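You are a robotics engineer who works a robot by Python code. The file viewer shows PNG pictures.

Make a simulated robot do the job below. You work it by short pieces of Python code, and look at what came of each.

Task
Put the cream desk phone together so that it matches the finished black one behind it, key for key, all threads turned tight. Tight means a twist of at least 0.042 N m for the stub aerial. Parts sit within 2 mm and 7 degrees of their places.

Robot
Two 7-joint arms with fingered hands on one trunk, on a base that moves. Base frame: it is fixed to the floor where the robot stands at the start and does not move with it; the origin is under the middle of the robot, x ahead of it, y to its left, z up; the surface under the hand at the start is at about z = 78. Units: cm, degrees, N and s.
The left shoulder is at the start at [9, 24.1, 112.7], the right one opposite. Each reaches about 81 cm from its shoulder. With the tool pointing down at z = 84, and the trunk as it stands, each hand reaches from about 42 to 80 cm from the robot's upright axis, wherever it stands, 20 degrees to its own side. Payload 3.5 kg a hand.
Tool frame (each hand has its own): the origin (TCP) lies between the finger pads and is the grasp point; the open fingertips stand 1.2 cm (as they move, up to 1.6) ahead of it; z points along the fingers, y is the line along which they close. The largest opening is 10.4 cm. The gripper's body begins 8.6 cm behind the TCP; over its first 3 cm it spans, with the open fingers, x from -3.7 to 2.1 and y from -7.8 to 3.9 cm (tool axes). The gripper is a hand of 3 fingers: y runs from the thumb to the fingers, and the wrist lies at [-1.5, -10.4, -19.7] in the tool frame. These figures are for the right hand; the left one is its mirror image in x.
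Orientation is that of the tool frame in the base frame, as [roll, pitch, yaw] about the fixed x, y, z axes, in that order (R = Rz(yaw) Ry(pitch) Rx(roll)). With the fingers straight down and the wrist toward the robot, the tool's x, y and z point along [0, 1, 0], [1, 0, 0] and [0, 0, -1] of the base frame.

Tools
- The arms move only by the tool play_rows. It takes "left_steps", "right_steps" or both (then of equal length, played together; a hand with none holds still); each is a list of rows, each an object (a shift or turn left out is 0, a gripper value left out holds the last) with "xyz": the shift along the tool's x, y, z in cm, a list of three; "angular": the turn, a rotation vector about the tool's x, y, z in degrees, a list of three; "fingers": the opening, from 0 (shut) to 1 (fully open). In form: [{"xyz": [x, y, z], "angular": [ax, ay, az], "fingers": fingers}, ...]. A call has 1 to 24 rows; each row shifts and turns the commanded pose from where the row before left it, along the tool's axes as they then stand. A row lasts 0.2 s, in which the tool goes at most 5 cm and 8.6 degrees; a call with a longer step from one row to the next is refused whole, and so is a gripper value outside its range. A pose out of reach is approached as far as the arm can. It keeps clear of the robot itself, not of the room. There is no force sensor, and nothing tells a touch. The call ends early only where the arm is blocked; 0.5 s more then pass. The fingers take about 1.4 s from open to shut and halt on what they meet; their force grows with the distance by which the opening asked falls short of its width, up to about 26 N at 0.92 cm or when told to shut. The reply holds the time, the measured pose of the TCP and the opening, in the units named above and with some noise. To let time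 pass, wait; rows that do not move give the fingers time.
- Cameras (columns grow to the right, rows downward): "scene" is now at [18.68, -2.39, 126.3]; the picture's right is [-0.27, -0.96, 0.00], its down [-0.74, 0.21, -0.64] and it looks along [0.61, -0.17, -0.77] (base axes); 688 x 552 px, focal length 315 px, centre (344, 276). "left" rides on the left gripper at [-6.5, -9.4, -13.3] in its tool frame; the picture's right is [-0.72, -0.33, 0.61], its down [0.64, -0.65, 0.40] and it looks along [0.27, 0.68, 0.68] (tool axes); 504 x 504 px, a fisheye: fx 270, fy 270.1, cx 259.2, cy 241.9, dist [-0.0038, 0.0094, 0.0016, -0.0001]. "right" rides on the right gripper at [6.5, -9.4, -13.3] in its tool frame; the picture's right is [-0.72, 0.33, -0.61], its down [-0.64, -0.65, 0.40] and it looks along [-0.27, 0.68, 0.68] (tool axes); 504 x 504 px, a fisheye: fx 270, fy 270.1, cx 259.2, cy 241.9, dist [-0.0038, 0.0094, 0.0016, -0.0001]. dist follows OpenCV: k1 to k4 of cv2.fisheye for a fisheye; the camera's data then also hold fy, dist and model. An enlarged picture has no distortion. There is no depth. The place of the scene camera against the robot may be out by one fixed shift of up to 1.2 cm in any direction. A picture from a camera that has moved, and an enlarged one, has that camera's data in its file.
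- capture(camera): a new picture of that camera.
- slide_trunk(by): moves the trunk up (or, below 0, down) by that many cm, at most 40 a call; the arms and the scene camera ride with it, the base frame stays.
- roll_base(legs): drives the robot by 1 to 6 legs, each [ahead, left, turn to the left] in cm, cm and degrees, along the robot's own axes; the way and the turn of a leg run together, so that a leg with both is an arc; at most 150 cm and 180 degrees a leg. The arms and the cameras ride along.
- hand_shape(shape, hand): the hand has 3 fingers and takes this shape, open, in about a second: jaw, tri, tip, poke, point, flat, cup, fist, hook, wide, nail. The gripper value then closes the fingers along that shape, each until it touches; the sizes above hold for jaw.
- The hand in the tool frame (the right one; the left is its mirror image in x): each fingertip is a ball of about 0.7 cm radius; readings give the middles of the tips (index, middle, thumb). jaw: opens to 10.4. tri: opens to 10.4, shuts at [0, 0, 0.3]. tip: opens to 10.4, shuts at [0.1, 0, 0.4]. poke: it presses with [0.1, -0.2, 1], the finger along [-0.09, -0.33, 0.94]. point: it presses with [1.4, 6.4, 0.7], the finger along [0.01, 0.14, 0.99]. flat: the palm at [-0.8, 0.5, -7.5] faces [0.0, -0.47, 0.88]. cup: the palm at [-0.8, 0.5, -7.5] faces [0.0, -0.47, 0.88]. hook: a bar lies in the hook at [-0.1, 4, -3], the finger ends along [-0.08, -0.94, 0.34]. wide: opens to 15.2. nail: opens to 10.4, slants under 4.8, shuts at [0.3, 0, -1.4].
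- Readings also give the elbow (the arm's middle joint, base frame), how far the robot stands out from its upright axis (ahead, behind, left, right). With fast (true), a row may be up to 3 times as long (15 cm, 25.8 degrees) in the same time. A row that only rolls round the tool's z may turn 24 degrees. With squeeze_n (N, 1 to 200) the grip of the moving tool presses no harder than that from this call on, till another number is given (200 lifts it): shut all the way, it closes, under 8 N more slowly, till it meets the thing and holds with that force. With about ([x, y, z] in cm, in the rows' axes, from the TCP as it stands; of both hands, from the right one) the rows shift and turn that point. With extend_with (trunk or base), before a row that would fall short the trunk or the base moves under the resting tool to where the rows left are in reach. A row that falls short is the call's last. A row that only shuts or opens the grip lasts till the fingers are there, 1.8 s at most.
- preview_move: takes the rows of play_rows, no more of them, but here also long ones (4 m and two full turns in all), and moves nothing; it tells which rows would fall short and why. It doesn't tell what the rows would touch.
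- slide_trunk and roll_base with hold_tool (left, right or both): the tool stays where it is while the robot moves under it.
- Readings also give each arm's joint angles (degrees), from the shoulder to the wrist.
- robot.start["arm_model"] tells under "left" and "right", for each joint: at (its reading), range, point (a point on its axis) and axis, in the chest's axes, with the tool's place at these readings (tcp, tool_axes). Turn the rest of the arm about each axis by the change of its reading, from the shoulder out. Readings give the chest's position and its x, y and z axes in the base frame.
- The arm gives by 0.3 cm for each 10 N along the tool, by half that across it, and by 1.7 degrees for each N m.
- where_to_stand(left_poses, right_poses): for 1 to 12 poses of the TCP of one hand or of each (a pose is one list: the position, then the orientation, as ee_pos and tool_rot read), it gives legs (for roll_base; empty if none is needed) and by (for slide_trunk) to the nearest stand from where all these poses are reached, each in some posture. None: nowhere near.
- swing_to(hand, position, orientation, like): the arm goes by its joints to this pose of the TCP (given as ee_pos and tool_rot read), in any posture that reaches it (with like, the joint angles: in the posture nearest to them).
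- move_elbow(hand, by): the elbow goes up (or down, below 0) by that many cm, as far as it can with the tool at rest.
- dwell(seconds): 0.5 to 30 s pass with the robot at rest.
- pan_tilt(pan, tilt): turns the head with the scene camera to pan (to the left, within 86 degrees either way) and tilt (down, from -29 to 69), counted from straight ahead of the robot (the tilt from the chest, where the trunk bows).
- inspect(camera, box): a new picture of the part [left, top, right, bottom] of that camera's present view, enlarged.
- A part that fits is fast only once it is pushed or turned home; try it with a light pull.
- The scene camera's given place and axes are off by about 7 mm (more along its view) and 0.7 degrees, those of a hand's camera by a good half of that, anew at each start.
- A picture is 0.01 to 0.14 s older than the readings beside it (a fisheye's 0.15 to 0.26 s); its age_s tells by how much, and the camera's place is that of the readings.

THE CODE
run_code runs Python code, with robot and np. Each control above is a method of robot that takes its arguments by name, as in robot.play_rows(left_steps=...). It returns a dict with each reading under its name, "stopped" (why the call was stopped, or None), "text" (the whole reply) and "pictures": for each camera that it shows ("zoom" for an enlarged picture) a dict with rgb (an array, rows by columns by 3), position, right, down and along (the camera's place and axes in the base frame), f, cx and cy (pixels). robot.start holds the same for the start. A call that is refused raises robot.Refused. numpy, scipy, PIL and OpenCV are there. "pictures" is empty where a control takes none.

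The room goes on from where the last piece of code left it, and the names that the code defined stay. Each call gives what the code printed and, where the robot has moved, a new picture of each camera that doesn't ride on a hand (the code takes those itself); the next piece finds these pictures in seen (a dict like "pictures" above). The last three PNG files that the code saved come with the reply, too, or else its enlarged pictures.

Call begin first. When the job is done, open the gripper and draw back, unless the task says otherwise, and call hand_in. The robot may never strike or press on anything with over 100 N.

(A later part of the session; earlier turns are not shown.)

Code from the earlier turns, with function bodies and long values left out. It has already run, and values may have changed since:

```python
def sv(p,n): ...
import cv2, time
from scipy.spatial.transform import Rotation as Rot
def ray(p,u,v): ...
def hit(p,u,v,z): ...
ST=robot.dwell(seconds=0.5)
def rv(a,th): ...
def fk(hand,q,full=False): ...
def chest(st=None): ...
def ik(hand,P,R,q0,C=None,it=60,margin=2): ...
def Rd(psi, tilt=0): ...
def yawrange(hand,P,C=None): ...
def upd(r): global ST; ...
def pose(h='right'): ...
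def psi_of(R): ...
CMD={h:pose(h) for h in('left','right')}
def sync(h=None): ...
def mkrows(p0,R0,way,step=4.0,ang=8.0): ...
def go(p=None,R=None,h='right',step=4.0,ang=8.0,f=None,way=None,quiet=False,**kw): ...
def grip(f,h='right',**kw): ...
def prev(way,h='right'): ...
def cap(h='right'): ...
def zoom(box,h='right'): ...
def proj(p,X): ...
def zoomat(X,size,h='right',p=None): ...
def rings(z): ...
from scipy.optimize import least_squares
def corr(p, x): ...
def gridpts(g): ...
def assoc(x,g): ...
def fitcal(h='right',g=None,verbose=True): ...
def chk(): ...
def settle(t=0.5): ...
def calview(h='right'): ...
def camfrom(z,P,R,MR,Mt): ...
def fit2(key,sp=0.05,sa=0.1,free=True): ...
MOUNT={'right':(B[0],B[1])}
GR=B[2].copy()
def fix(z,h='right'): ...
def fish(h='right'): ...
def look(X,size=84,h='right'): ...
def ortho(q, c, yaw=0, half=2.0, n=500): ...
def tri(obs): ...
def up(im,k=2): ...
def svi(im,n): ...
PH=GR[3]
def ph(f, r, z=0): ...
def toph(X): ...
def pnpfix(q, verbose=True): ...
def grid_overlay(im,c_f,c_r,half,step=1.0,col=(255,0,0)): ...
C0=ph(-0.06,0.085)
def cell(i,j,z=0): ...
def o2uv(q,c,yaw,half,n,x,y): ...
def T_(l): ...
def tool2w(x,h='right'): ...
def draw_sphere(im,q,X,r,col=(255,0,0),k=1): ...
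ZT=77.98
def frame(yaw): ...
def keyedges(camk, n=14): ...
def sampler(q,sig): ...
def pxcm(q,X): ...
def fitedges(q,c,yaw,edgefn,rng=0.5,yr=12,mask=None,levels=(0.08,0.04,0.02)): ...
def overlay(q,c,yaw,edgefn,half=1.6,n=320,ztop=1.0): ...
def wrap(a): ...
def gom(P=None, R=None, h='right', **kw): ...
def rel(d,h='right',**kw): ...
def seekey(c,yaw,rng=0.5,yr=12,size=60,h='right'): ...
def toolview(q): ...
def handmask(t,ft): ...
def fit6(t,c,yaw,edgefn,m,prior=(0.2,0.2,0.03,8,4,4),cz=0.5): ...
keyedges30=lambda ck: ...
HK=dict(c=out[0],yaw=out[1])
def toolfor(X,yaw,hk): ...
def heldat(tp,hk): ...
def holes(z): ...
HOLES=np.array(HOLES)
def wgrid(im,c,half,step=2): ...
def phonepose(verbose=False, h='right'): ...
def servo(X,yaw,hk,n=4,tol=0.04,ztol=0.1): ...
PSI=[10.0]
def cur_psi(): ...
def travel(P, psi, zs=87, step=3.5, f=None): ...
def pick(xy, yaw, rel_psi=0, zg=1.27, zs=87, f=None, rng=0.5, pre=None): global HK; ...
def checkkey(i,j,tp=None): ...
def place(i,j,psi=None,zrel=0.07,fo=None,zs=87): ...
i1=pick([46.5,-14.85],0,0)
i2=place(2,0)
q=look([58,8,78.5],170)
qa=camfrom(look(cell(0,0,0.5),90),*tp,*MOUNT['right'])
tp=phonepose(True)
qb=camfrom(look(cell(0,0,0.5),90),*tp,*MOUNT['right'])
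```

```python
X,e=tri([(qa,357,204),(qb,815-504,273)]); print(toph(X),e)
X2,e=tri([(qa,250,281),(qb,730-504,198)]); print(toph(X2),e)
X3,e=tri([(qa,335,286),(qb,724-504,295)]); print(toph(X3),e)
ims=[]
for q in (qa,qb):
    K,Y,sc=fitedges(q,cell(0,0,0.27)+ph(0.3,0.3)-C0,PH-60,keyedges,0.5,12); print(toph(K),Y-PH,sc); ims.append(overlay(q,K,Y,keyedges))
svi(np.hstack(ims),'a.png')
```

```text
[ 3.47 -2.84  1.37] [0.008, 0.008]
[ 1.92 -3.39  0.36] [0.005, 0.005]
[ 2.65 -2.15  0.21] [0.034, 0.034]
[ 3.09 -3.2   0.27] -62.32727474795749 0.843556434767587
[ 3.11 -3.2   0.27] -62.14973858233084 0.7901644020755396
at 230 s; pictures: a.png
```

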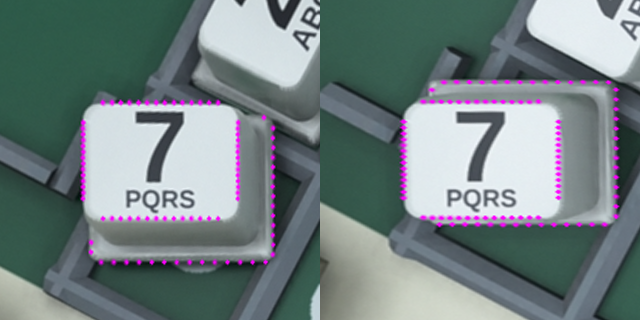

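```python
def seekey(c,yaw,rng=0.5,yr=12,size=60,h='right'):
    c=np.array(c,float); q=look(c+[0,0,0.6],size,h)
    c_,y_,sc=fitedges(q,c,yaw,keyedges,rng,yr); return c_,y_,sc,q
def inhand(c,yaw):
    t=toolview(look(tool2w([0,0,0.6]),60)); m=handmask(t,ST['right_fingertips'])
    out=fit6(t,np.array(c),yaw,keyedges30,m); print('in hand',out[0],round(out[1],1),out[2],round(out[3],2),'gap',ST['right_finger_gap'])
    return out,cv2.resize(out[4][60:400,50:390],(300,300),interpolation=cv2.INTER_AREA)
def pick(xy,yaw,rel_psi=0,zg=1.18,zs=87,f=None,rng=0.5,zb=None,sq=4,xo=-0.02):
    global HK
    zb=ZT if zb is None else zb
    f=f or (0.22 if rel_psi%180==0 else 0.25)
    K=np.array([xy[0],xy[1],zb]); travel(K+[0,0,3.6],yaw+rel_psi,zs,f=f); settle()
    K,Y,sc,q=seekey(K,yaw,rng,12); i1=overlay(q,K,Y,keyedges,n=300); print('key',K,round(Y,1),round(sc,2))
    if sc<0.5: svi(i1,'a.png'); raise RuntimeError('poor fit')
    R=Rd(Y+rel_psi); gom(np.r_[K[:2],zb+zg+0.4]+R@[xo,0.06,0],R,step=0.8); settle()
    dz=[pose()[0][2]-CMD['right'][0][2]]
    K,Y,sc,q=seekey(K,Y,0.2,0); R=Rd(Y+rel_psi)
    gom(np.r_[K[:2],zb+zg]+R@[xo,0.06,0],pose()[1],step=0.8); settle()
    dz.append(pose()[0][2]-CMD['right'][0][2])
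    zz=CMD['right'][0][2]+0.35*dz[0]+0.65*dz[1]-zb
    if zz>zg+0.05: rel([0,0,zg-zz]); settle(); zz=0.5*zg+0.5*(pose()[0][2]-zb)
    P,R=pose(); Kz=K.copy(); Kz[2]=P[2]-zz
    K,Y,sc,q=seekey(Kz,Y,0.1,0); kt=Rd(0)@R.T@(K-P); print('key in tool',kt,round(sc,2))
    grip(0,squeeze_n=sq); settle()
    rel([0,0,2],step=0.7); settle()
    out,im=inhand([-0.03,kt[1],kt[2]],-rel_psi)
    HK=dict(c=out[0],yaw=out[1],gap=ST['right_finger_gap'],img=np.hstack([i1,im]))
    return HK['img']
i1=pick(ph(3.10,-3.2)[:2],PH-62.2,90,zb=C0[2]+0.3,f=0.22,rng=0.2,zg=1.15)
settle(8); out,im=inhand(HK['c'],HK['yaw']); svi(np.hstack([i1,im]),'a.png')
```

```text
key [43.04  6.5  81.33] -51.4 0.7
key in tool [-0.03  0.03 -1.18] 0.71
gap 1.42 [[-0.02, 1.35, 0.37], [-0.82, -0.38, -4.91], [0.05, -1.49, 0.31]]
in hand [-0.01  0.01 -1.18] -89.1 [-0.84 -0.8 ] 0.73 gap 1.15
in hand [-0.06  0.03 -1.18] -89.9 [-0.51 -2.14] 0.74 gap 1.23
at 247 s; pictures: scene, a.png
```

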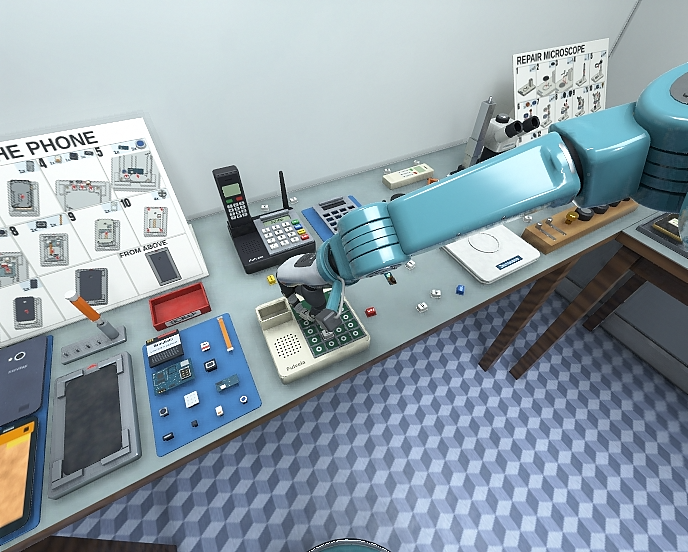

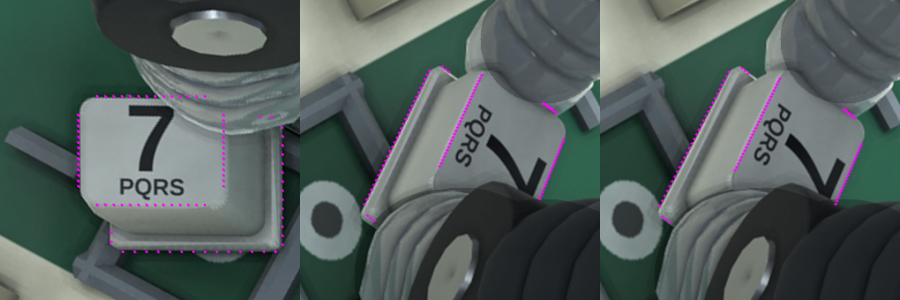

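```python
def place(i,j,psi=None,zrel=0.07,fo=None,zs=87,hover=0.5):
    X=cell(i,j,zrel+hover); Pt,Rt=toolfor(X,PH,HK); ps=psi_of(Rt); ref=psi if psi is not None else 10
    ps=ref+wrap(ps-ref); assert abs(ps-ref)<100
    travel(Pt+[0,0,0.7],ps,zs); settle()
    if ST['right_finger_gap']<0.3: raise RuntimeError('lost the key')
    out,im0=inhand(HK['c'],HK['yaw']); HK.update(c=out[0],yaw=out[1])
    if out[3]<0.35: svi(im0,'a.png'); raise RuntimeError('poor in-hand fit')
    gom(*toolfor(X,PH,HK),step=0.4)
    tp,e=servo(X,PH,HK)
    if np.abs(e[:2]).max()>0.09 or ST['right_finger_gap']<0.3: raise RuntimeError('servo')
    if hover>0:
        rel([e[0]*0.5,e[1]*0.5,-hover+e[2]],step=0.17); settle(); tp=phonepose()
    print('at release',toph(heldat(tp,HK)[0])-toph(cell(i,j)))
    a=cv2.resize(look(tool2w([0,0,1.0]),60)['rgb'],(300,300),interpolation=cv2.INTER_AREA)
    grip(fo or (0.17 if abs(wrap(2*HK['yaw']))<90 else 0.21)); settle()
    rel([0,0,2.0],step=0.7); R=CMD['right'][1]; rel(R@[-1.5,1.5,-1.5]); settle()
    return np.hstack([im0,a,checkkey(i,j)])
i2=place(2,0,psi=100,zrel=0.93,hover=0); svi(i2,'a.png')
```

```text
in hand [-0.02  0.03 -1.18] -91.8 [-1.41  1.17] 0.51 gap 1.17
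servo 2 err [ 0.01  0.01 -0.04] [-0.05  0.04  0.21]
at release [-0.02  0.01  0.97]
gap 2.18 [[0.09, 1.73, 0.42], [-0.79, -0.27, -5.48], [-0.02, -1.91, 0.31]]
placed [0.02 0.02 0.  ] -0.0 0.73
at 258 s; pictures: scene, a.png
```

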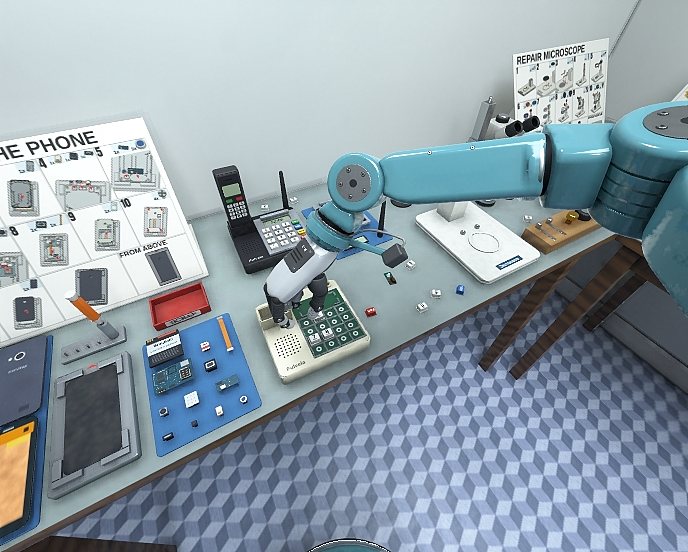

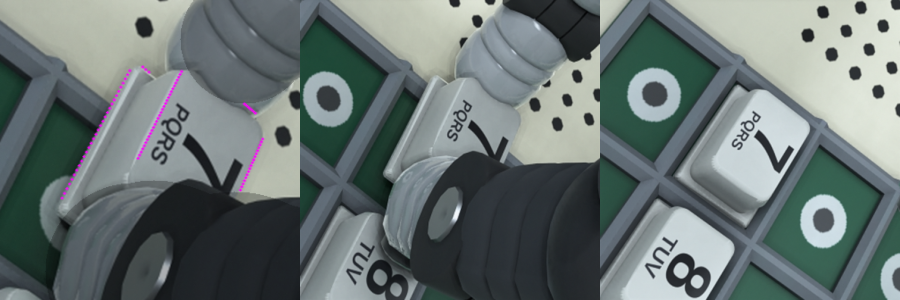

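```python
def roll(legs,**kw):
    r=upd(robot.roll_base(legs=legs,**kw)); settle(); sync(); print('base',ST['robot x, y, heading'],'stands out',ST['stands out'],'trunk',ST['trunk travel left (down, up)']); return r
def roll_to(x,y,hd=0):
    x0,y0,h0=ST['robot x, y, heading']; a=np.radians(h0); dx,dy=x-x0,y-y0
    legs=[[float(np.cos(a)*dx+np.sin(a)*dy),float(-np.sin(a)*dx+np.cos(a)*dy),0]]
    if abs(hd-h0)>1.5: legs.append([0,0,float(hd-h0)])
    return roll(legs)
travel(np.array([40,0,92.]),80)
roll_to(-1.5,17)
travel(ph(4,0,8),100); settle(); phonepose(True)
prev([([56.6,11.5,87],Rd(102)),([56.6,11.5,79.2],Rd(102))])
prev([(cell(2,3,6),Rd(55)),(cell(2,3,6),Rd(10)),(cell(2,3,1.2),Rd(10))])
```

```text
base [-1.25, 16.5, -0.1] stands out [53.3, 24.0, 60.4, 51.5] trunk [-23.1, 52.3]
right at [44.34  3.24 89.07] psi 99.9 err [-0.18 -0.28  0.04] [-0.1  -0.02 -0.1 ] gap 2.0
pnp [13, 45] [ 0.02  0.25 -0.07 -0.03 -0.04 -0.08]
every row is in reach
right fingertips at the last pose, as now bent (base frame): [[56.0, 13.2, 78.8], [57.5, 11.2, 83.9], [56.9, 9.6, 78.9]]
every row is in reach
right fingertips at the last pose, as now bent (base frame): [[41.9, -0.5, 81.8], [40.0, -1.8, 86.9], [38.3, -1.2, 81.9]]
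at 263 s; pictures: scene, 480_zoom.png, 481_zoom.png
```

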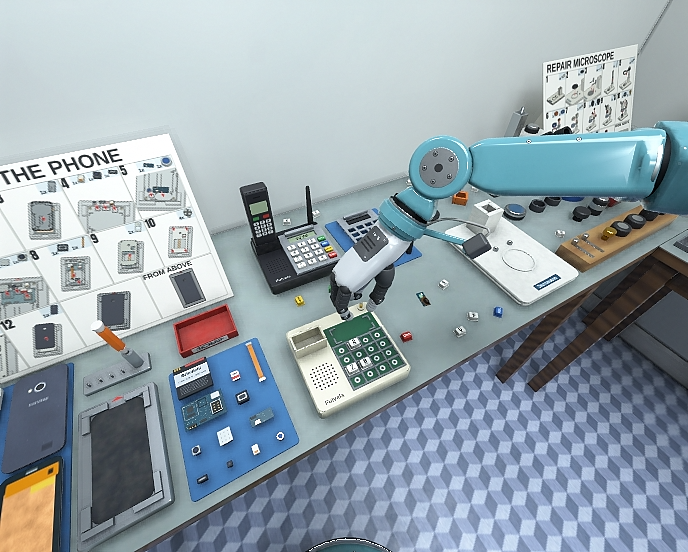

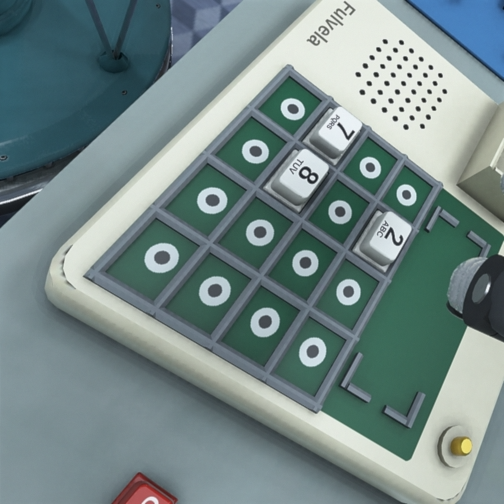

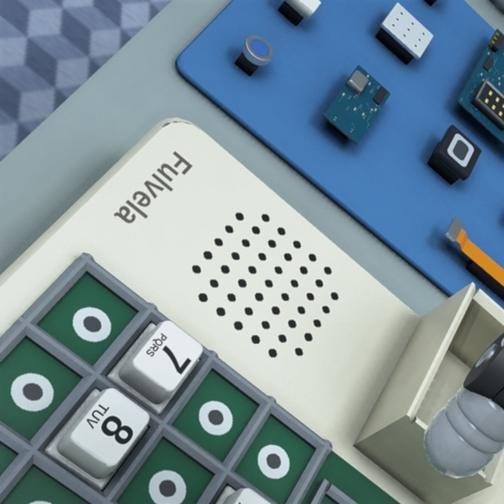

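```python
def phonepose(verbose=False,h='right',pr=0.08):
    obs=[]; tp=pose(h); G=gridpts(GR)
    for ctr,size,det,Xs in [(ph(0,0),170,rings,G),(ph(-0.3,-8.3),130,holes,HOLES)]:
        try: q=look(ctr,size,h)
        except robot.Refused as ex: continue
        u=det(q)
        if len(u)==0: continue
        P=np.array([hit(q,a,b,Xs[0][2]) for a,b in u]); D=P[:,None]-Xs[None]; cand=D.reshape(-1,3); cand=cand[np.linalg.norm(cand,axis=1)<0.85]
        if len(cand)==0: continue
        cnt=(np.linalg.norm(cand[:,None]-cand[None],axis=2)<0.08).sum(1)-2*np.linalg.norm(cand,axis=1); off=cand[cnt.argmax()]
        d=np.linalg.norm(D-off,axis=2); id_=d.argmin(1); ok=d.min(1)<0.1
        off=np.median((P-Xs[id_])[ok],axis=0); ok=np.linalg.norm(P-Xs[id_]-off,axis=1)<0.07
        if ok.sum()>=(1 if det is rings else 8): obs.append((q,Xs[id_[ok]],u[ok],0.15 if det is rings else 0.3,off))
    if len(obs)==2 and np.linalg.norm(obs[0][4]-obs[1][4])>0.3:
        print('marks disagree',obs[0][4],obs[1][4]); obs=[min(obs,key=lambda o:np.linalg.norm(o[4]))]
    if not obs: print('NO MARKS')
    def mk(e): return tp[0]+e[:3],Rot.from_rotvec(np.radians(e[3:])).as_matrix()@tp[1]
    def res(e):
        return np.concatenate([(proj(camfrom(q,*mk(e),*MOUNT[h]),X)-u).ravel()/(s*q['f']/560) for q,X,u,s,_ in obs]+[e/np.r_[pr,pr,pr,.12,.12,.12]])
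    s=least_squares(res,np.zeros(6))
    if verbose: print('pnp',[len(o[1]) for o in obs],s.x)
    return mk(s.x)
i1=pick([56.6,11.5],102,0); svi(i1,'a.png')
i2=place(2,3); A1=np.hstack([i1,i2]); svi(A1,'a.png')
```

```text
right at [56.46 11.28 81.4 ] psi 102.1 err [-0.14 -0.22 -0.18] [-0.14  0.17  0.1 ] gap 2.0
key [56.66 11.37 77.98] 103.1 0.51
right at [56.61 11.4  79.27] psi 103.0 err [-0.13 -0.28  0.13] [-0.22  0.05  0.05] gap 2.0
key in tool [-0.26  0.04 -1.12] 0.63
gap 2.29 [[0.12, 1.5, 0.21], [-0.9, -0.38, -5.18], [0.02, -1.45, 0.22]]
in hand [-0.05  0.02 -1.13] -0.5 [-0.29  1.24] 0.7 gap 1.63
in hand [-0.07  0.03 -1.12] -1.8 [-1.94 -0.37] 0.66 gap 1.51
servo 1 err [ 0.02  0.01 -0.  ] [-0.06  0.1   0.35]
at release [-0.05 -0.07  0.15]
gap 1.78 [[-0.04, 1.49, 0.44], [-0.88, -0.41, -5.44], [-0.04, -1.5, 0.23]]
placed [ 0.03 -0.03  0.  ] -0.2 0.8
at 283 s; pictures: scene, a.png
```

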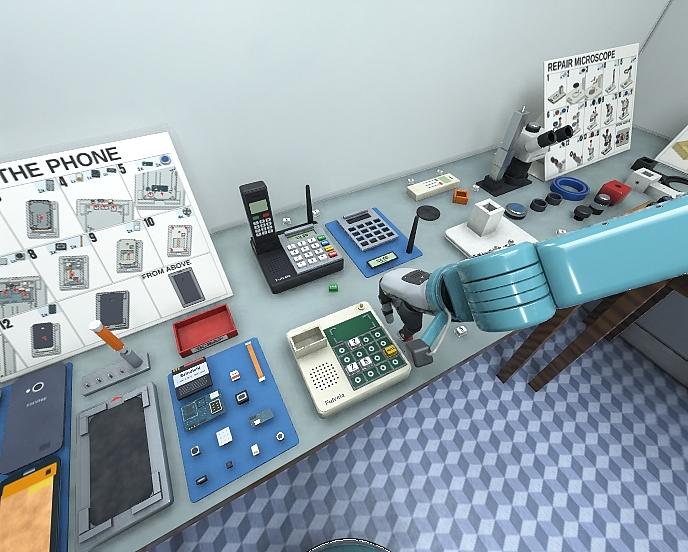

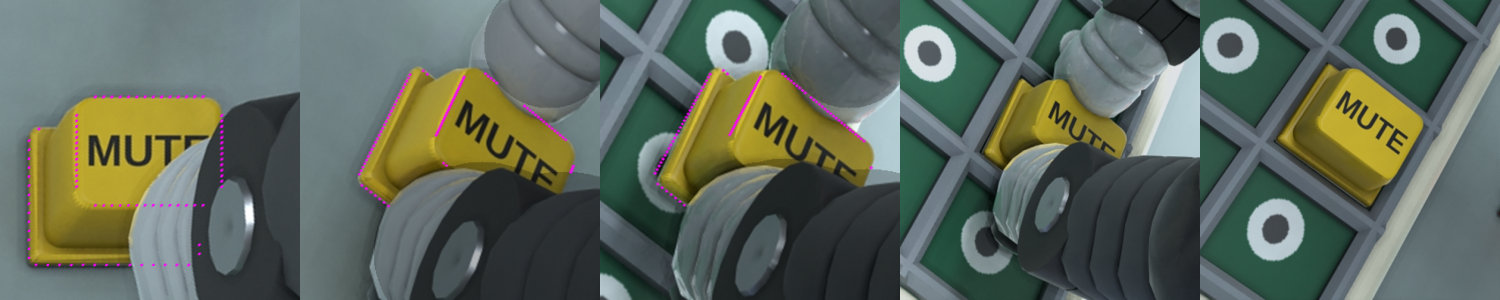

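```python
i1=pick([57.95,4.25],-9,90,zg=1.21); svi(i1,'a.png')
i2=place(0,3,psi=100); A1=np.hstack([i1,i2]); svi(A1,'a.png')
```

```text
right at [57.75  4.05 81.32] psi 81.1 err [-0.2  -0.2  -0.26] [-0.33 -0.15  0.1 ] gap 2.5
key [57.82  4.17 77.98] -12.5 0.56
right at [57.87  4.28 79.21] psi 77.8 err [-0.22 -0.21 -0.07] [-0.2   0.04  0.26] gap 2.51
key in tool [-0.12 -0.03 -1.22] 0.5
gap 1.19 [[-0.04, 1.44, 0.38], [-0.81, -0.44, -5.21], [0.02, -1.3, 0.32]]
in hand [ 0.08 -0.05 -1.22] -86.6 [-1.14 -3.49] 0.57 gap 1.17
in hand [ 0.07  0.02 -1.22] -91.7 [-1.69 -0.62] 0.59 gap 1.05
servo 3 err [ 0.02 -0.03 -0.05] [ 0.03 -0.3  -0.01]
at release [-0.04  0.02  0.05]
gap 2.06 [[0.11, 1.91, 0.37], [-0.87, -0.45, -4.88], [0.04, -1.88, 0.21]]
placed [-0.   -0.02  0.  ] 0.1 0.68
at 305 s; pictures: scene, a.png
```

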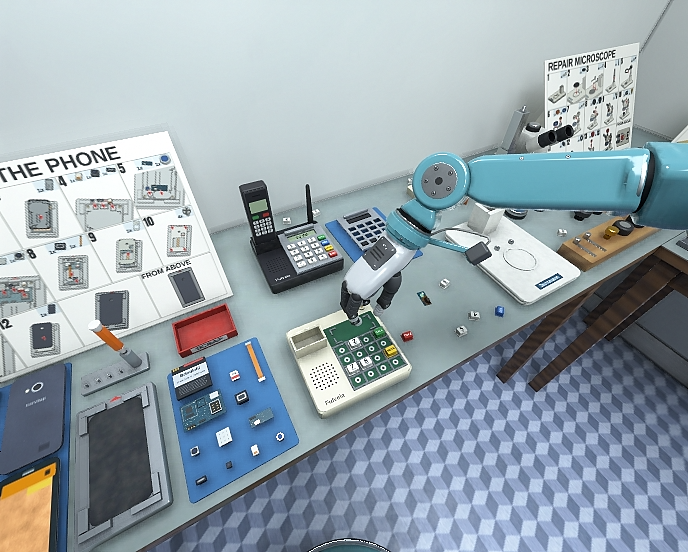

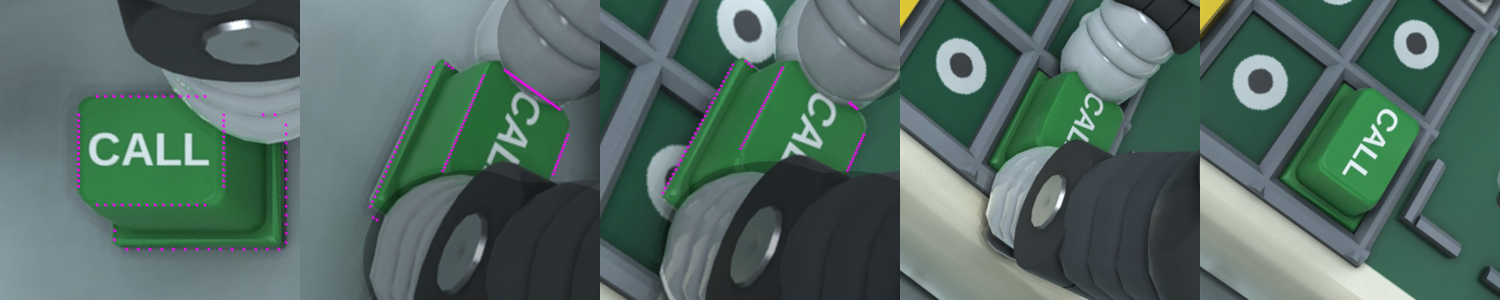

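```python
travel(np.array([40,-12,100.]),170); settle()
p=fish(); sv(p,'a.png'); print(ST['right_joint angles'],ST['right_elbow'])
Rl=Rd(-100)
prev([([38,55,108],Rd(-50)),([36,55,106],Rl)],'left')
go(way=[([38,55,108],Rd(-50)),([36,55,106],Rl)],h='left'); settle()
p=cap('left'); sv(p,'b.png')
```

```text
[114.3, 51.5, -95.1, 94.5, 130.4, -115.0, -118.5] [28.28, -29.04, 117.27]
every row is in reach
left fingertips at the last pose, as now bent (base frame): [[34.3, 49.3, 105.8], [35.9, 48.9, 105.7], [36.9, 60.7, 105.9]]
left at [ 36.    55.04 106.18] psi -100.2 err [0.   0.04 0.18] [-0.35 -0.24 -0.2 ] gap 10.39
at 313 s; pictures: scene, a.png, b.png
```

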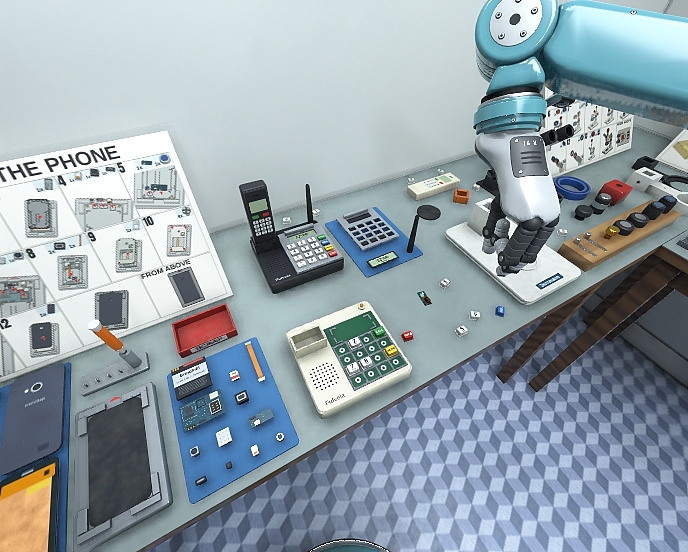

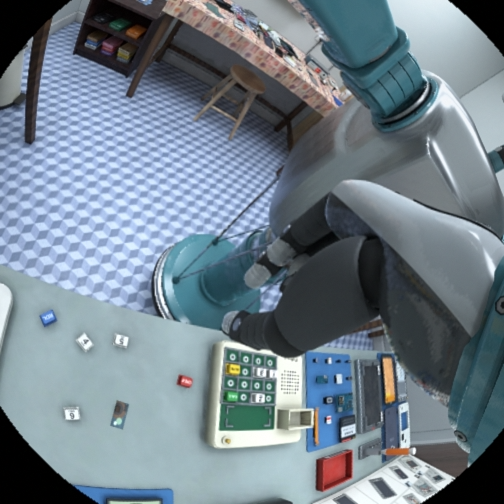

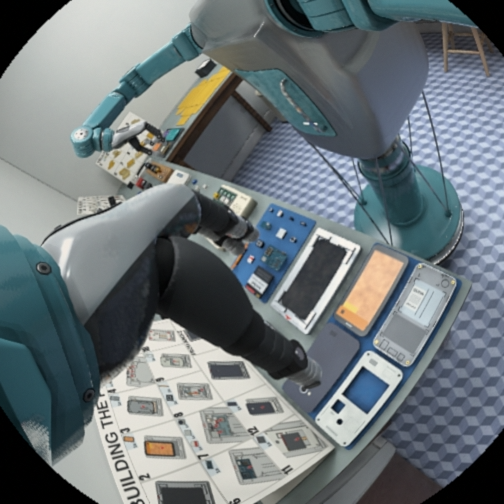

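```python
go(way=[([38,55,108],Rd(-50)),([36,55,108],Rd(0))],h='left')
travel(np.array([40,-8,107.]),0)
roll_to(3,6,0)
roll([[0,0,45]])
x,y,hd=ST['robot x, y, heading']; print('edge distance',33-(0.973*x+0.229*y))
roll_to(6.5,5.6,hd); PSI[0]=45; print(cur_psi(),pose()[0])
upd(robot.pan_tilt(pan=-42,tilt=42))
travel(np.array([74,2,104.]),15); settle()
q=look([80,6,79],170); sv(q,'a.png'); print(ST['right_elbow'],ST['right_joint angles'])
```

```text
left at [ 35.9   55.05 108.12] psi 0.1 err [-0.1   0.05  0.12] [ 0.  -0.1  0.1] gap 10.39
base [3.21, 6.52, 0.1] stands out [45.6, 24.0, 61.0, 57.4] trunk [-22.5, 52.9]
base [2.68, 6.72, 44.2] stands out [45.6, 24.0, 61.0, 57.4] trunk [-22.5, 52.9]
edge distance 28.85348
base [6.56, 5.24, 44.4] stands out [45.6, 24.0, 61.0, 57.4] trunk [-22.5, 52.9]
44.400000000000006 [ 53.54  16.41 107.08]
[53.04, -25.44, 113.63] [139.0, 90.6, -105.4, 114.5, 69.7, -87.4, 50.0]
at 333 s; pictures: scene, a.png
```

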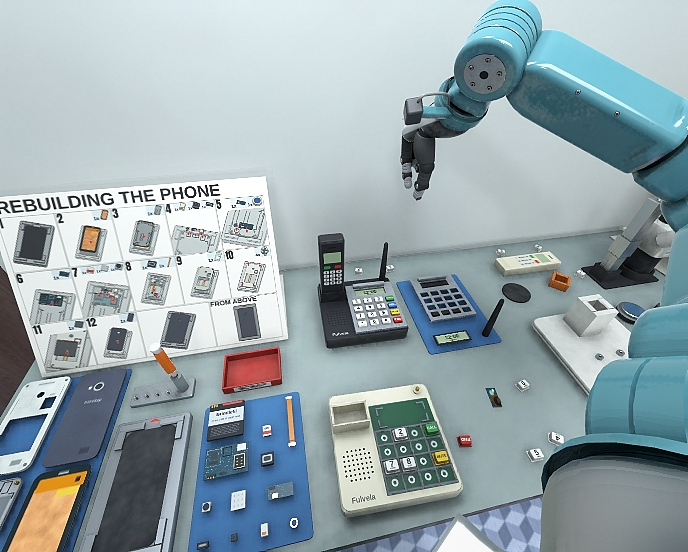

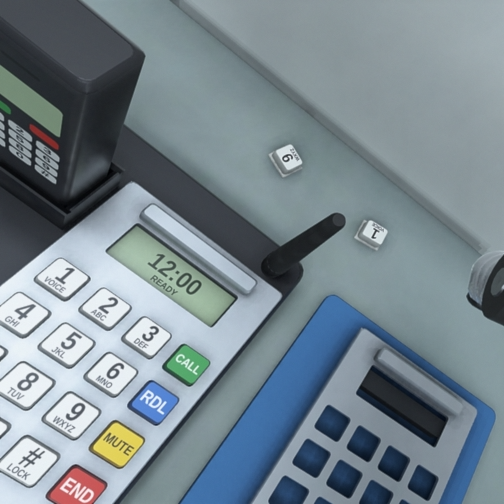

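```python
qa=q
travel(np.array([76,8,104.]),90); settle()
qb=look([78,8,82],190); sv(qb,'a.png')
svi(wgrid(ortho(qb,[78,5,79],0,14,840),[78,5],14),'b.png')
```

```text
at 336 s; pictures: scene, a.png, b.png
```

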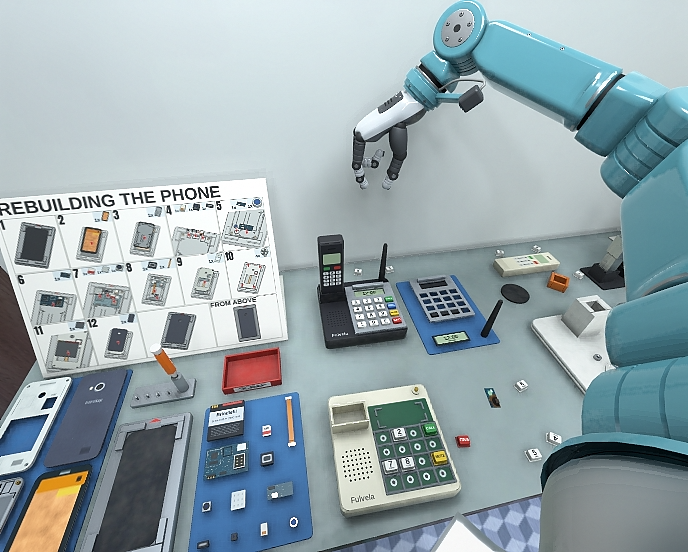

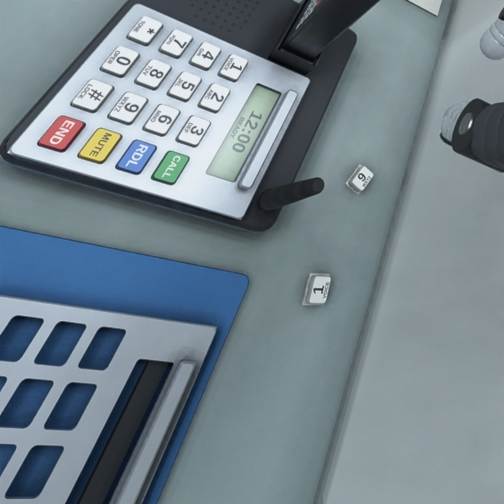

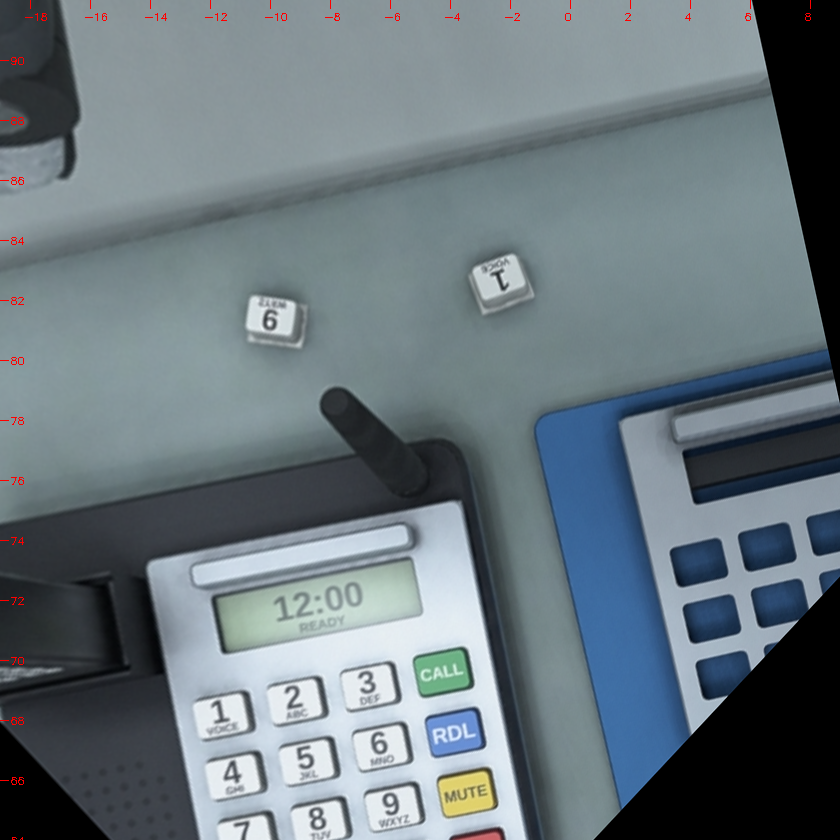

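```python
print('aerial top',tri([(qa,338,220),(qb,317,185)]))
print('aerial foot',tri([(qa,274,267),(qb,268,200)]))
print('k9',tri([(qa,290,159),(qb,363,178)]),'k1',tri([(qa,375,231),(qb,320,289)]))
print('edge',hit(qa,300,110,78),hit(qa,440,228,78),hit(qb,408,130,78),hit(qb,330,430,78))
print('plate corners',tri([(qa,133,182),(qb,309,82)]), tri([(qa,282,295),(qb,243,219)]))
def Rl(psi,lean): return Rd(psi)@Rot.from_euler('y',lean,degrees=True).as_matrix()
prev([([81.45,9.95,100],Rl(85,-4)),([81.45,9.95,79.2],Rl(85,-4))])
prev([([82.75,2.4,100],Rl(100,-8)),([82.75,2.4,79.2],Rl(100,-8))])
s=look([80,6,84],110,'scene'); sv(s,'a.png')
```

```text
aerial top (array([75.69,  4.97, 91.2 ]), [0.025, 0.025])
aerial foot (array([75.63,  4.91, 81.58]), [0.046, 0.046])
k9 (array([81.23,  9.72, 79.73]), [0.062, 0.062]) k1 (array([82.69,  2.38, 79.34]), [0.043, 0.043])
edge [84.84 12.39 78.  ] [87.61 -0.89 78.  ] [83.37 15.83 78.  ] [88.42 -3.75 78.  ]
plate corners (array([73.12, 12.98, 81.34]), [0.027, 0.027]) (array([75.04,  3.38, 81.44]), [0.034, 0.034])
every row is in reach
right fingertips at the last pose, as now bent (base frame): [[81.6, 11.9, 78.8], [82.0, 9.6, 84.0], [81.4, 8.1, 78.9]]
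every row is in reach
right fingertips at the last pose, as now bent (base frame): [[82.4, 4.3, 78.8], [83.1, 2.2, 84.0], [83.2, 0.5, 78.9]]
at 336 s; pictures: scene, a.png
```

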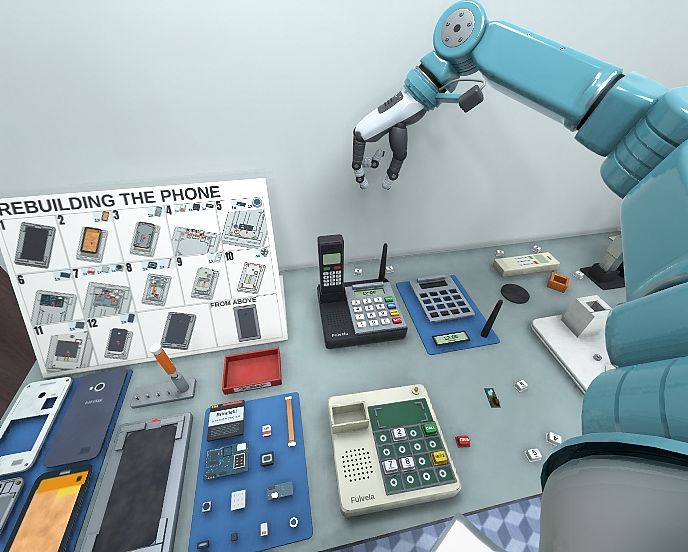

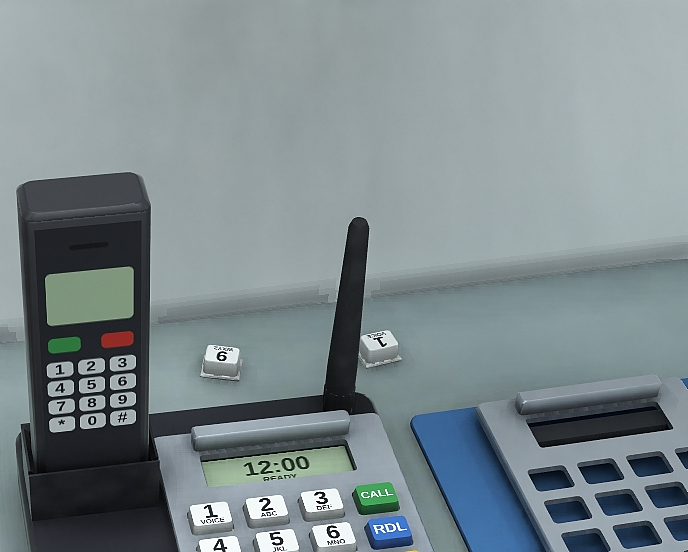

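```python
PC=np.array([0.02,-0.06,0.35])  # pinch centre in the tool
def poseat(K,psi,lean,dz=0,zg=1.2):
    R=Rl(psi,lean); return np.array(K)+[0,0,zg-0.35+dz]-R@PC,R
K=np.array([81.45,9.95,ZT])
go(way=[poseat(K,88,-4,22),poseat(K,88,-4,7)],f=0.24,step=2.5); settle()
s=look([79,6,88],130,'scene'); sv(s,'a.png')
go(*poseat(K,88,-4,2.6),step=1); settle()
s=look([79,6,88],130,'scene'); sv(s,'b.png')
K,Y,sc,q=seekey(K,175,0.5,12); print(K,Y,sc); p=fish()
svi(np.hstack([p['rgb'],overlay(q,K,Y,keyedges,n=504)]),'c.png')
```

```text
right at [81.58  9.99 86.23] psi 88.0 err [ 0.13 -0.02  0.05] [ 0.  0. -0.] gap 2.21
right at [81.42  9.88 81.75] psi 87.9 err [-0.03 -0.13 -0.03] [-0.1   0.   -0.11] gap 2.21
[81.54  9.84 77.98] 172.0464925951699 0.6757526335173422
at 341 s; pictures: scene, a.png, b.png, c.png
```

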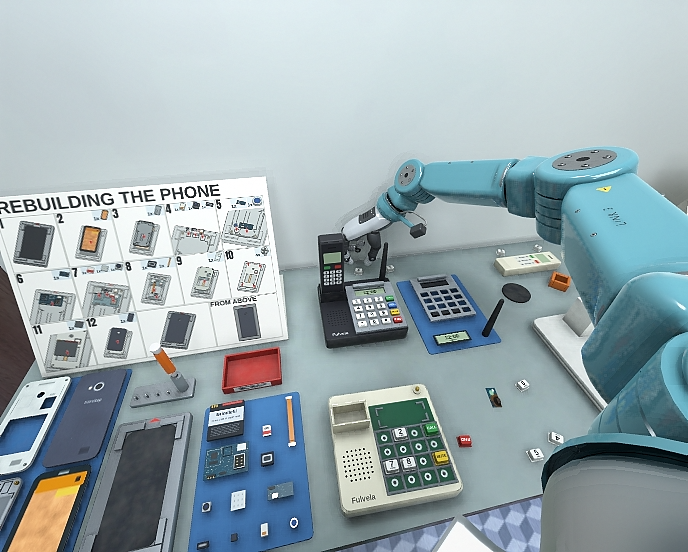

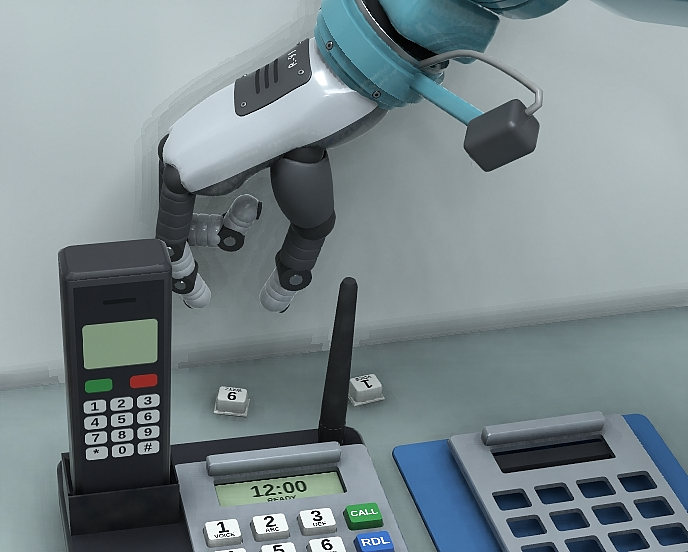

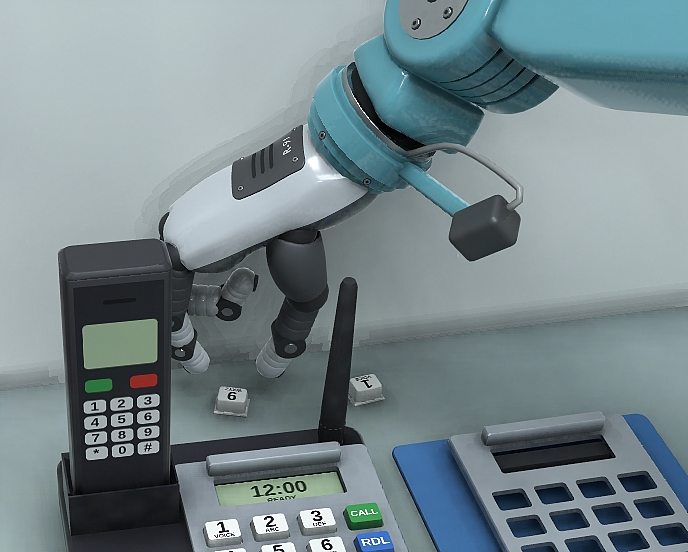

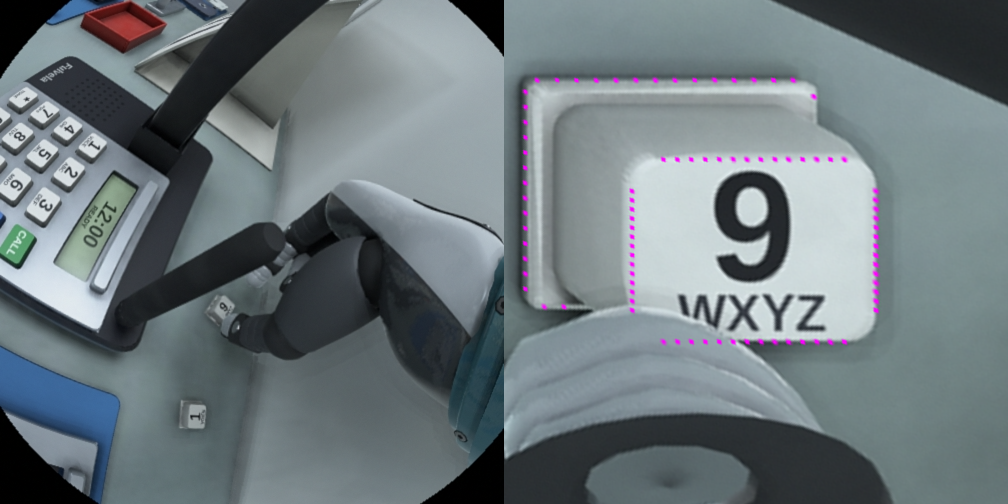

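```python
def grab2(K,Y,psi,lean,zg=1.2,sq=4):
    gom(*poseat(K,psi,lean,0.5,zg),step=0.8); settle()
    dz=[pose()[0][2]-CMD['right'][0][2]]
    K,Y,sc,q=seekey(K,Y,0.2,0); Pt,Rt=poseat(K,psi,lean,0,zg)
    gom(Pt,pose()[1],step=0.8); settle(); dz.append(pose()[0][2]-CMD['right'][0][2])
    zz=CMD['right'][0][2]+0.35*dz[0]+0.65*dz[1]-Pt[2]
    if zz>0.04: rel([0,0,-zz]); settle()
    K,Y,sc,q=seekey(K,Y,0.1,0); P,R=pose(); print('key from pinch',R.T@(K+[0,0,zg-0.35]-P)-PC,round(sc,2))
    grip(0,squeeze_n=sq); settle()
    P,R=pose(); held=dict(kt=R.T@(K-P),Rk=R.T@Rot.from_euler('z',Y,degrees=True).as_matrix(),z=CMD['right'][0][2],psi=psi,lean=lean,Y=Y)
    a=look(tool2w([0,0,0.6]),60)['rgb']
    rel([0,0,1.5],step=0.7); settle(); print('gap',ST['right_finger_gap'],ST['right_fingertips'])
    b=look(tool2w([0,0,0.6]),60)['rgb']
    return held,cv2.resize(np.hstack([a,b]),(640,320),interpolation=cv2.INTER_AREA)
HD,im=grab2(K,Y,86,-4); svi(im,'a.png')
```

```text
key from pinch [-0.07 -0.02  0.1 ] 0.64
gap 0.79 [[0.0, 1.3, 0.51], [-0.85, -0.31, -4.71], [-0.12, -1.52, 0.44]]
gap 0.96 [[-0.03, 1.2, 0.48], [-0.73, -0.33, -5.51], [0.04, -1.48, 0.29]]
at 348 s; pictures: scene, a.png
```

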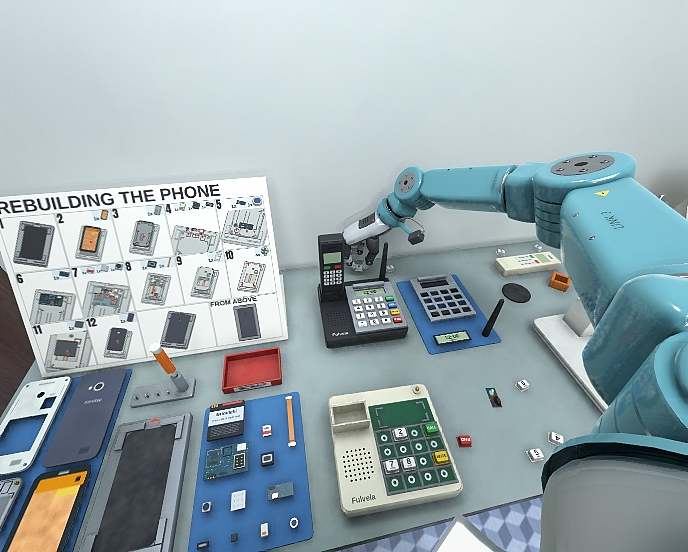

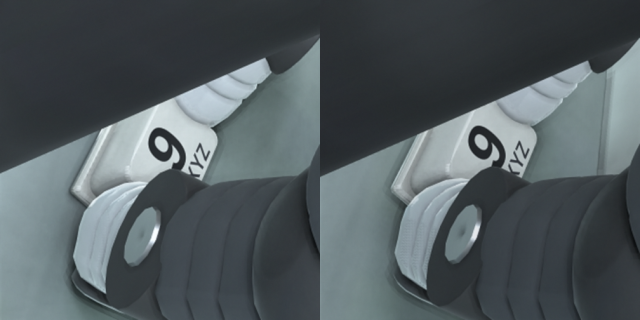

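```python
rel([0,0,-1.5],step=0.5); grip(0.22); rel([0,0,-0.13]); settle(); print(pose()[0])
grip(0,squeeze_n=4); settle(); HD['z']=CMD['right'][0][2]
a=look(tool2w([0,0,0.6]),60)['rgb']
rel([0,0,1.5],step=0.7); settle(); print('gap',ST['right_finger_gap'],ST['right_fingertips'])
b=look(tool2w([0,0,0.6]),60)['rgb']
svi(cv2.resize(np.hstack([a,b]),(640,320),interpolation=cv2.INTER_AREA),'a.png')
prev([(np.array([80,8,94.]),Rl(86,-4)),(np.array([70,-3,94.]),Rl(50,-4)),(np.array([56,-6,90.]),Rl(-10,-4)),(np.array([55.5,-6,79.2]),Rl(-20,-4))])
```

```text
gap 2.7 [[-0.03, 2.09, 0.47], [-0.98, -0.41, -4.8], [0.01, -1.96, 0.31]]
right at [81.57 10.09 79.31] psi 86.2 err [0.09 0.05 0.41] [0.01 0.1  0.2 ] gap 2.24
[81.61 10.07 79.3 ]
gap 0.58 [[-0.04, 1.27, 0.49], [-0.87, -0.31, -4.73], [0.0, -1.51, 0.41]]
gap 0.0 [[0.17, 0.47, 0.51], [-0.84, -0.44, -4.7], [-0.03, -0.63, 0.29]]
right hand would fall short: row 3, 4 (row 3: joint 4 at its end (1 is at the shoulder); short by 7.5 cm and 30.0 degrees; the last pose is in reach with the trunk moved by 5.0 cm; with extend_with the robot looks for a place from which the rows are in reach)
right fingertips at the last pose, as now bent (base frame): [[56.1, -6.1, 78.7], [55.0, -6.4, 83.9], [54.9, -5.8, 78.9]]
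at 354 s; pictures: scene, a.png
```

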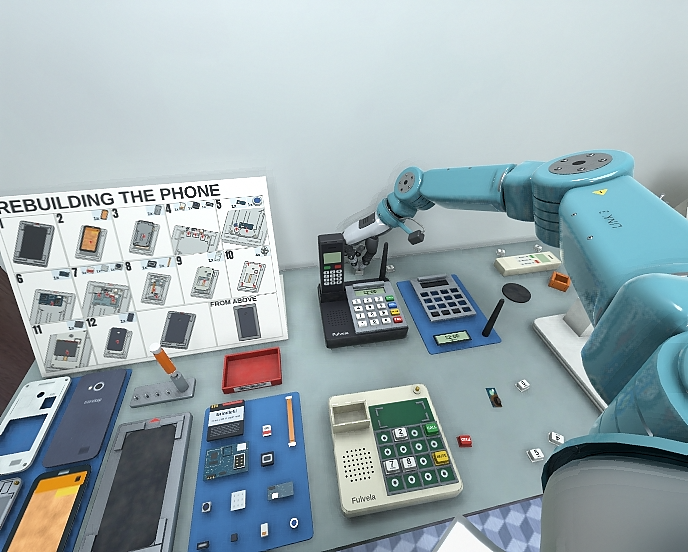

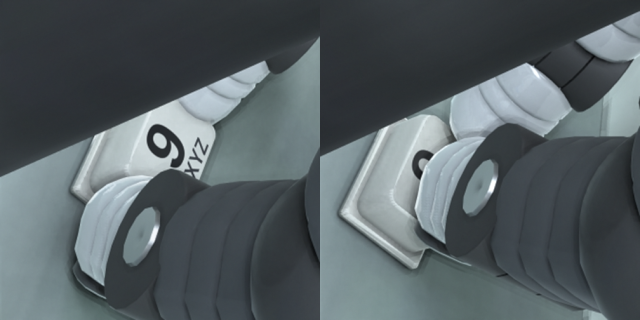

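```python
grip(0.24); go(*poseat(K,86,-4,3.5),step=1); settle()
K,Y,sc,q=seekey(K,172,0.6,18); print(K,Y,sc); p=fish()
svi(np.hstack([p['rgb'],overlay(q,K,Y,keyedges,n=504)]),'c.png')
print(tri([(p,268,240),(qa,338,220),(qb,317,185)]))
```

```text
gap 2.14 [[0.04, 1.95, 0.39], [-0.84, -0.44, -4.7], [0.05, -1.98, 0.3]]
right at [81.64  9.88 82.67] psi 86.0 err [ 0.1  -0.02 -0.01] [ 0.1  -0.01  0.01] gap 2.14
[81.62  9.77 77.98] 177.64644982957424 0.7499021041162668
(array([75.54,  4.91, 91.87]), [0.158, 0.16, 0.107])
at 357 s; pictures: scene, c.png
```

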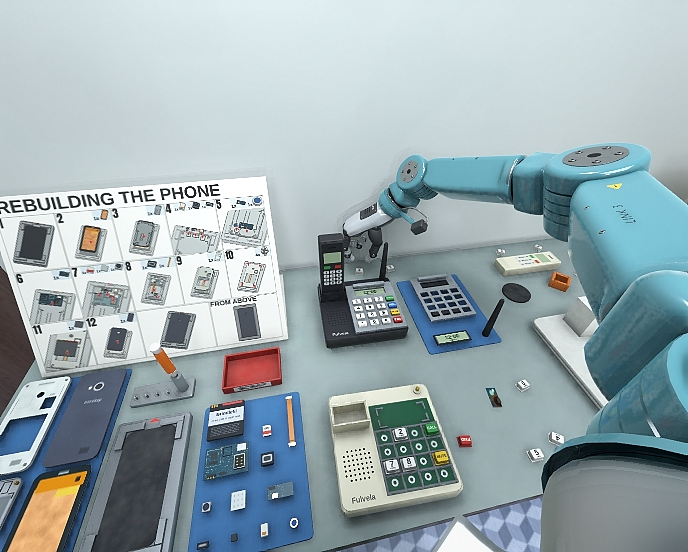

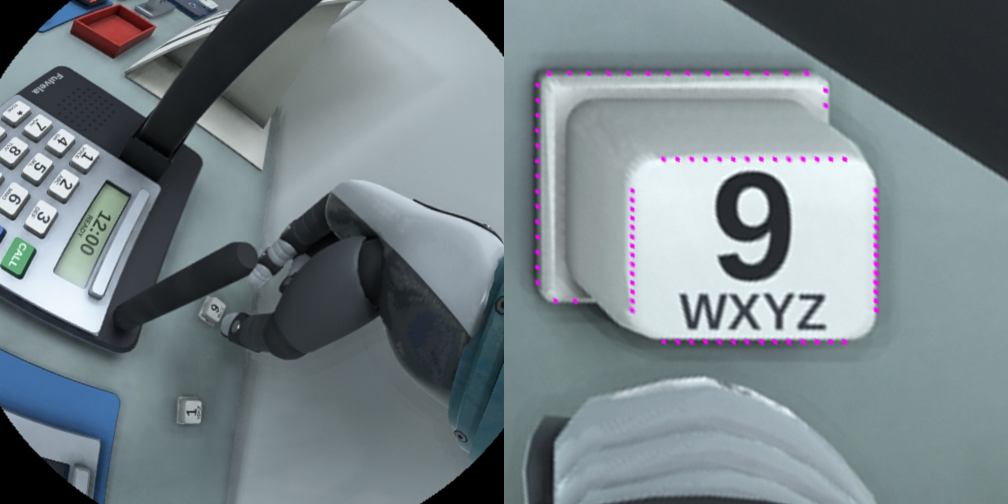

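```python
def zdown(zt,tol=0.03,n=5,h='right'):
    for i in range(n):
        e=pose(h)[0][2]-zt
        if e<tol: break
        rel([0,0,-e*(1.0 if i==0 else 1.3)],h=h,step=0.5); settle()
    return pose(h)[0][2]-zt
def grab2(K,Y,psi,lean,zg=1.17,sq=4):
    gom(*poseat(K,psi,lean,0.6,zg),step=0.8); settle()
    K,Y,sc,q=seekey(K,Y,0.2,0); Pt,Rt=poseat(K,psi,lean,0,zg)
    gom(Pt,pose()[1],step=0.8); settle(); e=zdown(Pt[2])
    K,Y,sc,q=seekey(K,Y,0.1,0); P,R=pose(); print('key from pinch',R.T@(K+[0,0,zg-0.35]-P)-PC,round(sc,2),'zerr',round(e,2),ST['right_fingertips'])
    grip(0,squeeze_n=sq); settle()
    P,R=pose(); held=dict(z=P[2],psi=psi,lean=lean,Y=Y)
    a=look(tool2w([0,0,0.6]),60)['rgb']
    rel([0,0,0.8],step=0.4); settle(1.5); print('gap',ST['right_finger_gap'],ST['right_fingertips'])
    b=look(tool2w([0,0,0.6]),60)['rgb']
    return held,cv2.resize(np.hstack([a,b]),(640,320),interpolation=cv2.INTER_AREA)
HD,im=grab2(K,Y,87,-4,zg=1.15); svi(im,'a.png')
```

```text
right at [81.69  9.85 79.26] psi 87.1 err [0.07 0.03 0.31] [ 0.2  -0.01  0.11] gap 2.3
right at [81.69  9.83 79.23] psi 87.0 err [0.07 0.01 0.43] [ 0.  0. -0.] gap 2.59
right at [81.67  9.85 79.26] psi 87.0 err [0.05 0.03 0.7 ] [ 0.39 -0.12  0.03] gap 2.37
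right at [81.74 10.06 79.28] psi 86.9 err [0.12 0.24 1.  ] [ 0.59 -0.13 -0.06] gap 2.44
right at [81.62 10.12 79.11] psi 87.1 err [0.  0.3 1. ] [ 0.39 -0.12  0.13] gap 2.7
key from pinch [ 0.21 -0.24 -0.01] 0.66 zerr 0.01 [[-0.11, 2.21, 0.45], [-0.91, -0.44, -4.69], [0.0, -2.25, 0.41]]
gap 1.0 [[-0.07, 1.22, 0.44], [-0.91, -0.44, -4.69], [0.03, -1.98, 0.37]]
right at [81.64  9.92 79.32] psi 87.1 err [0.02 0.1  0.41] [ 0.4  -0.02  0.13] gap 0.55
gap 0.54 [[0.12, 1.04, 0.49], [-0.87, -0.28, -5.51], [-0.02, -1.7, 0.28]]
at 370 s; pictures: scene, a.png
```

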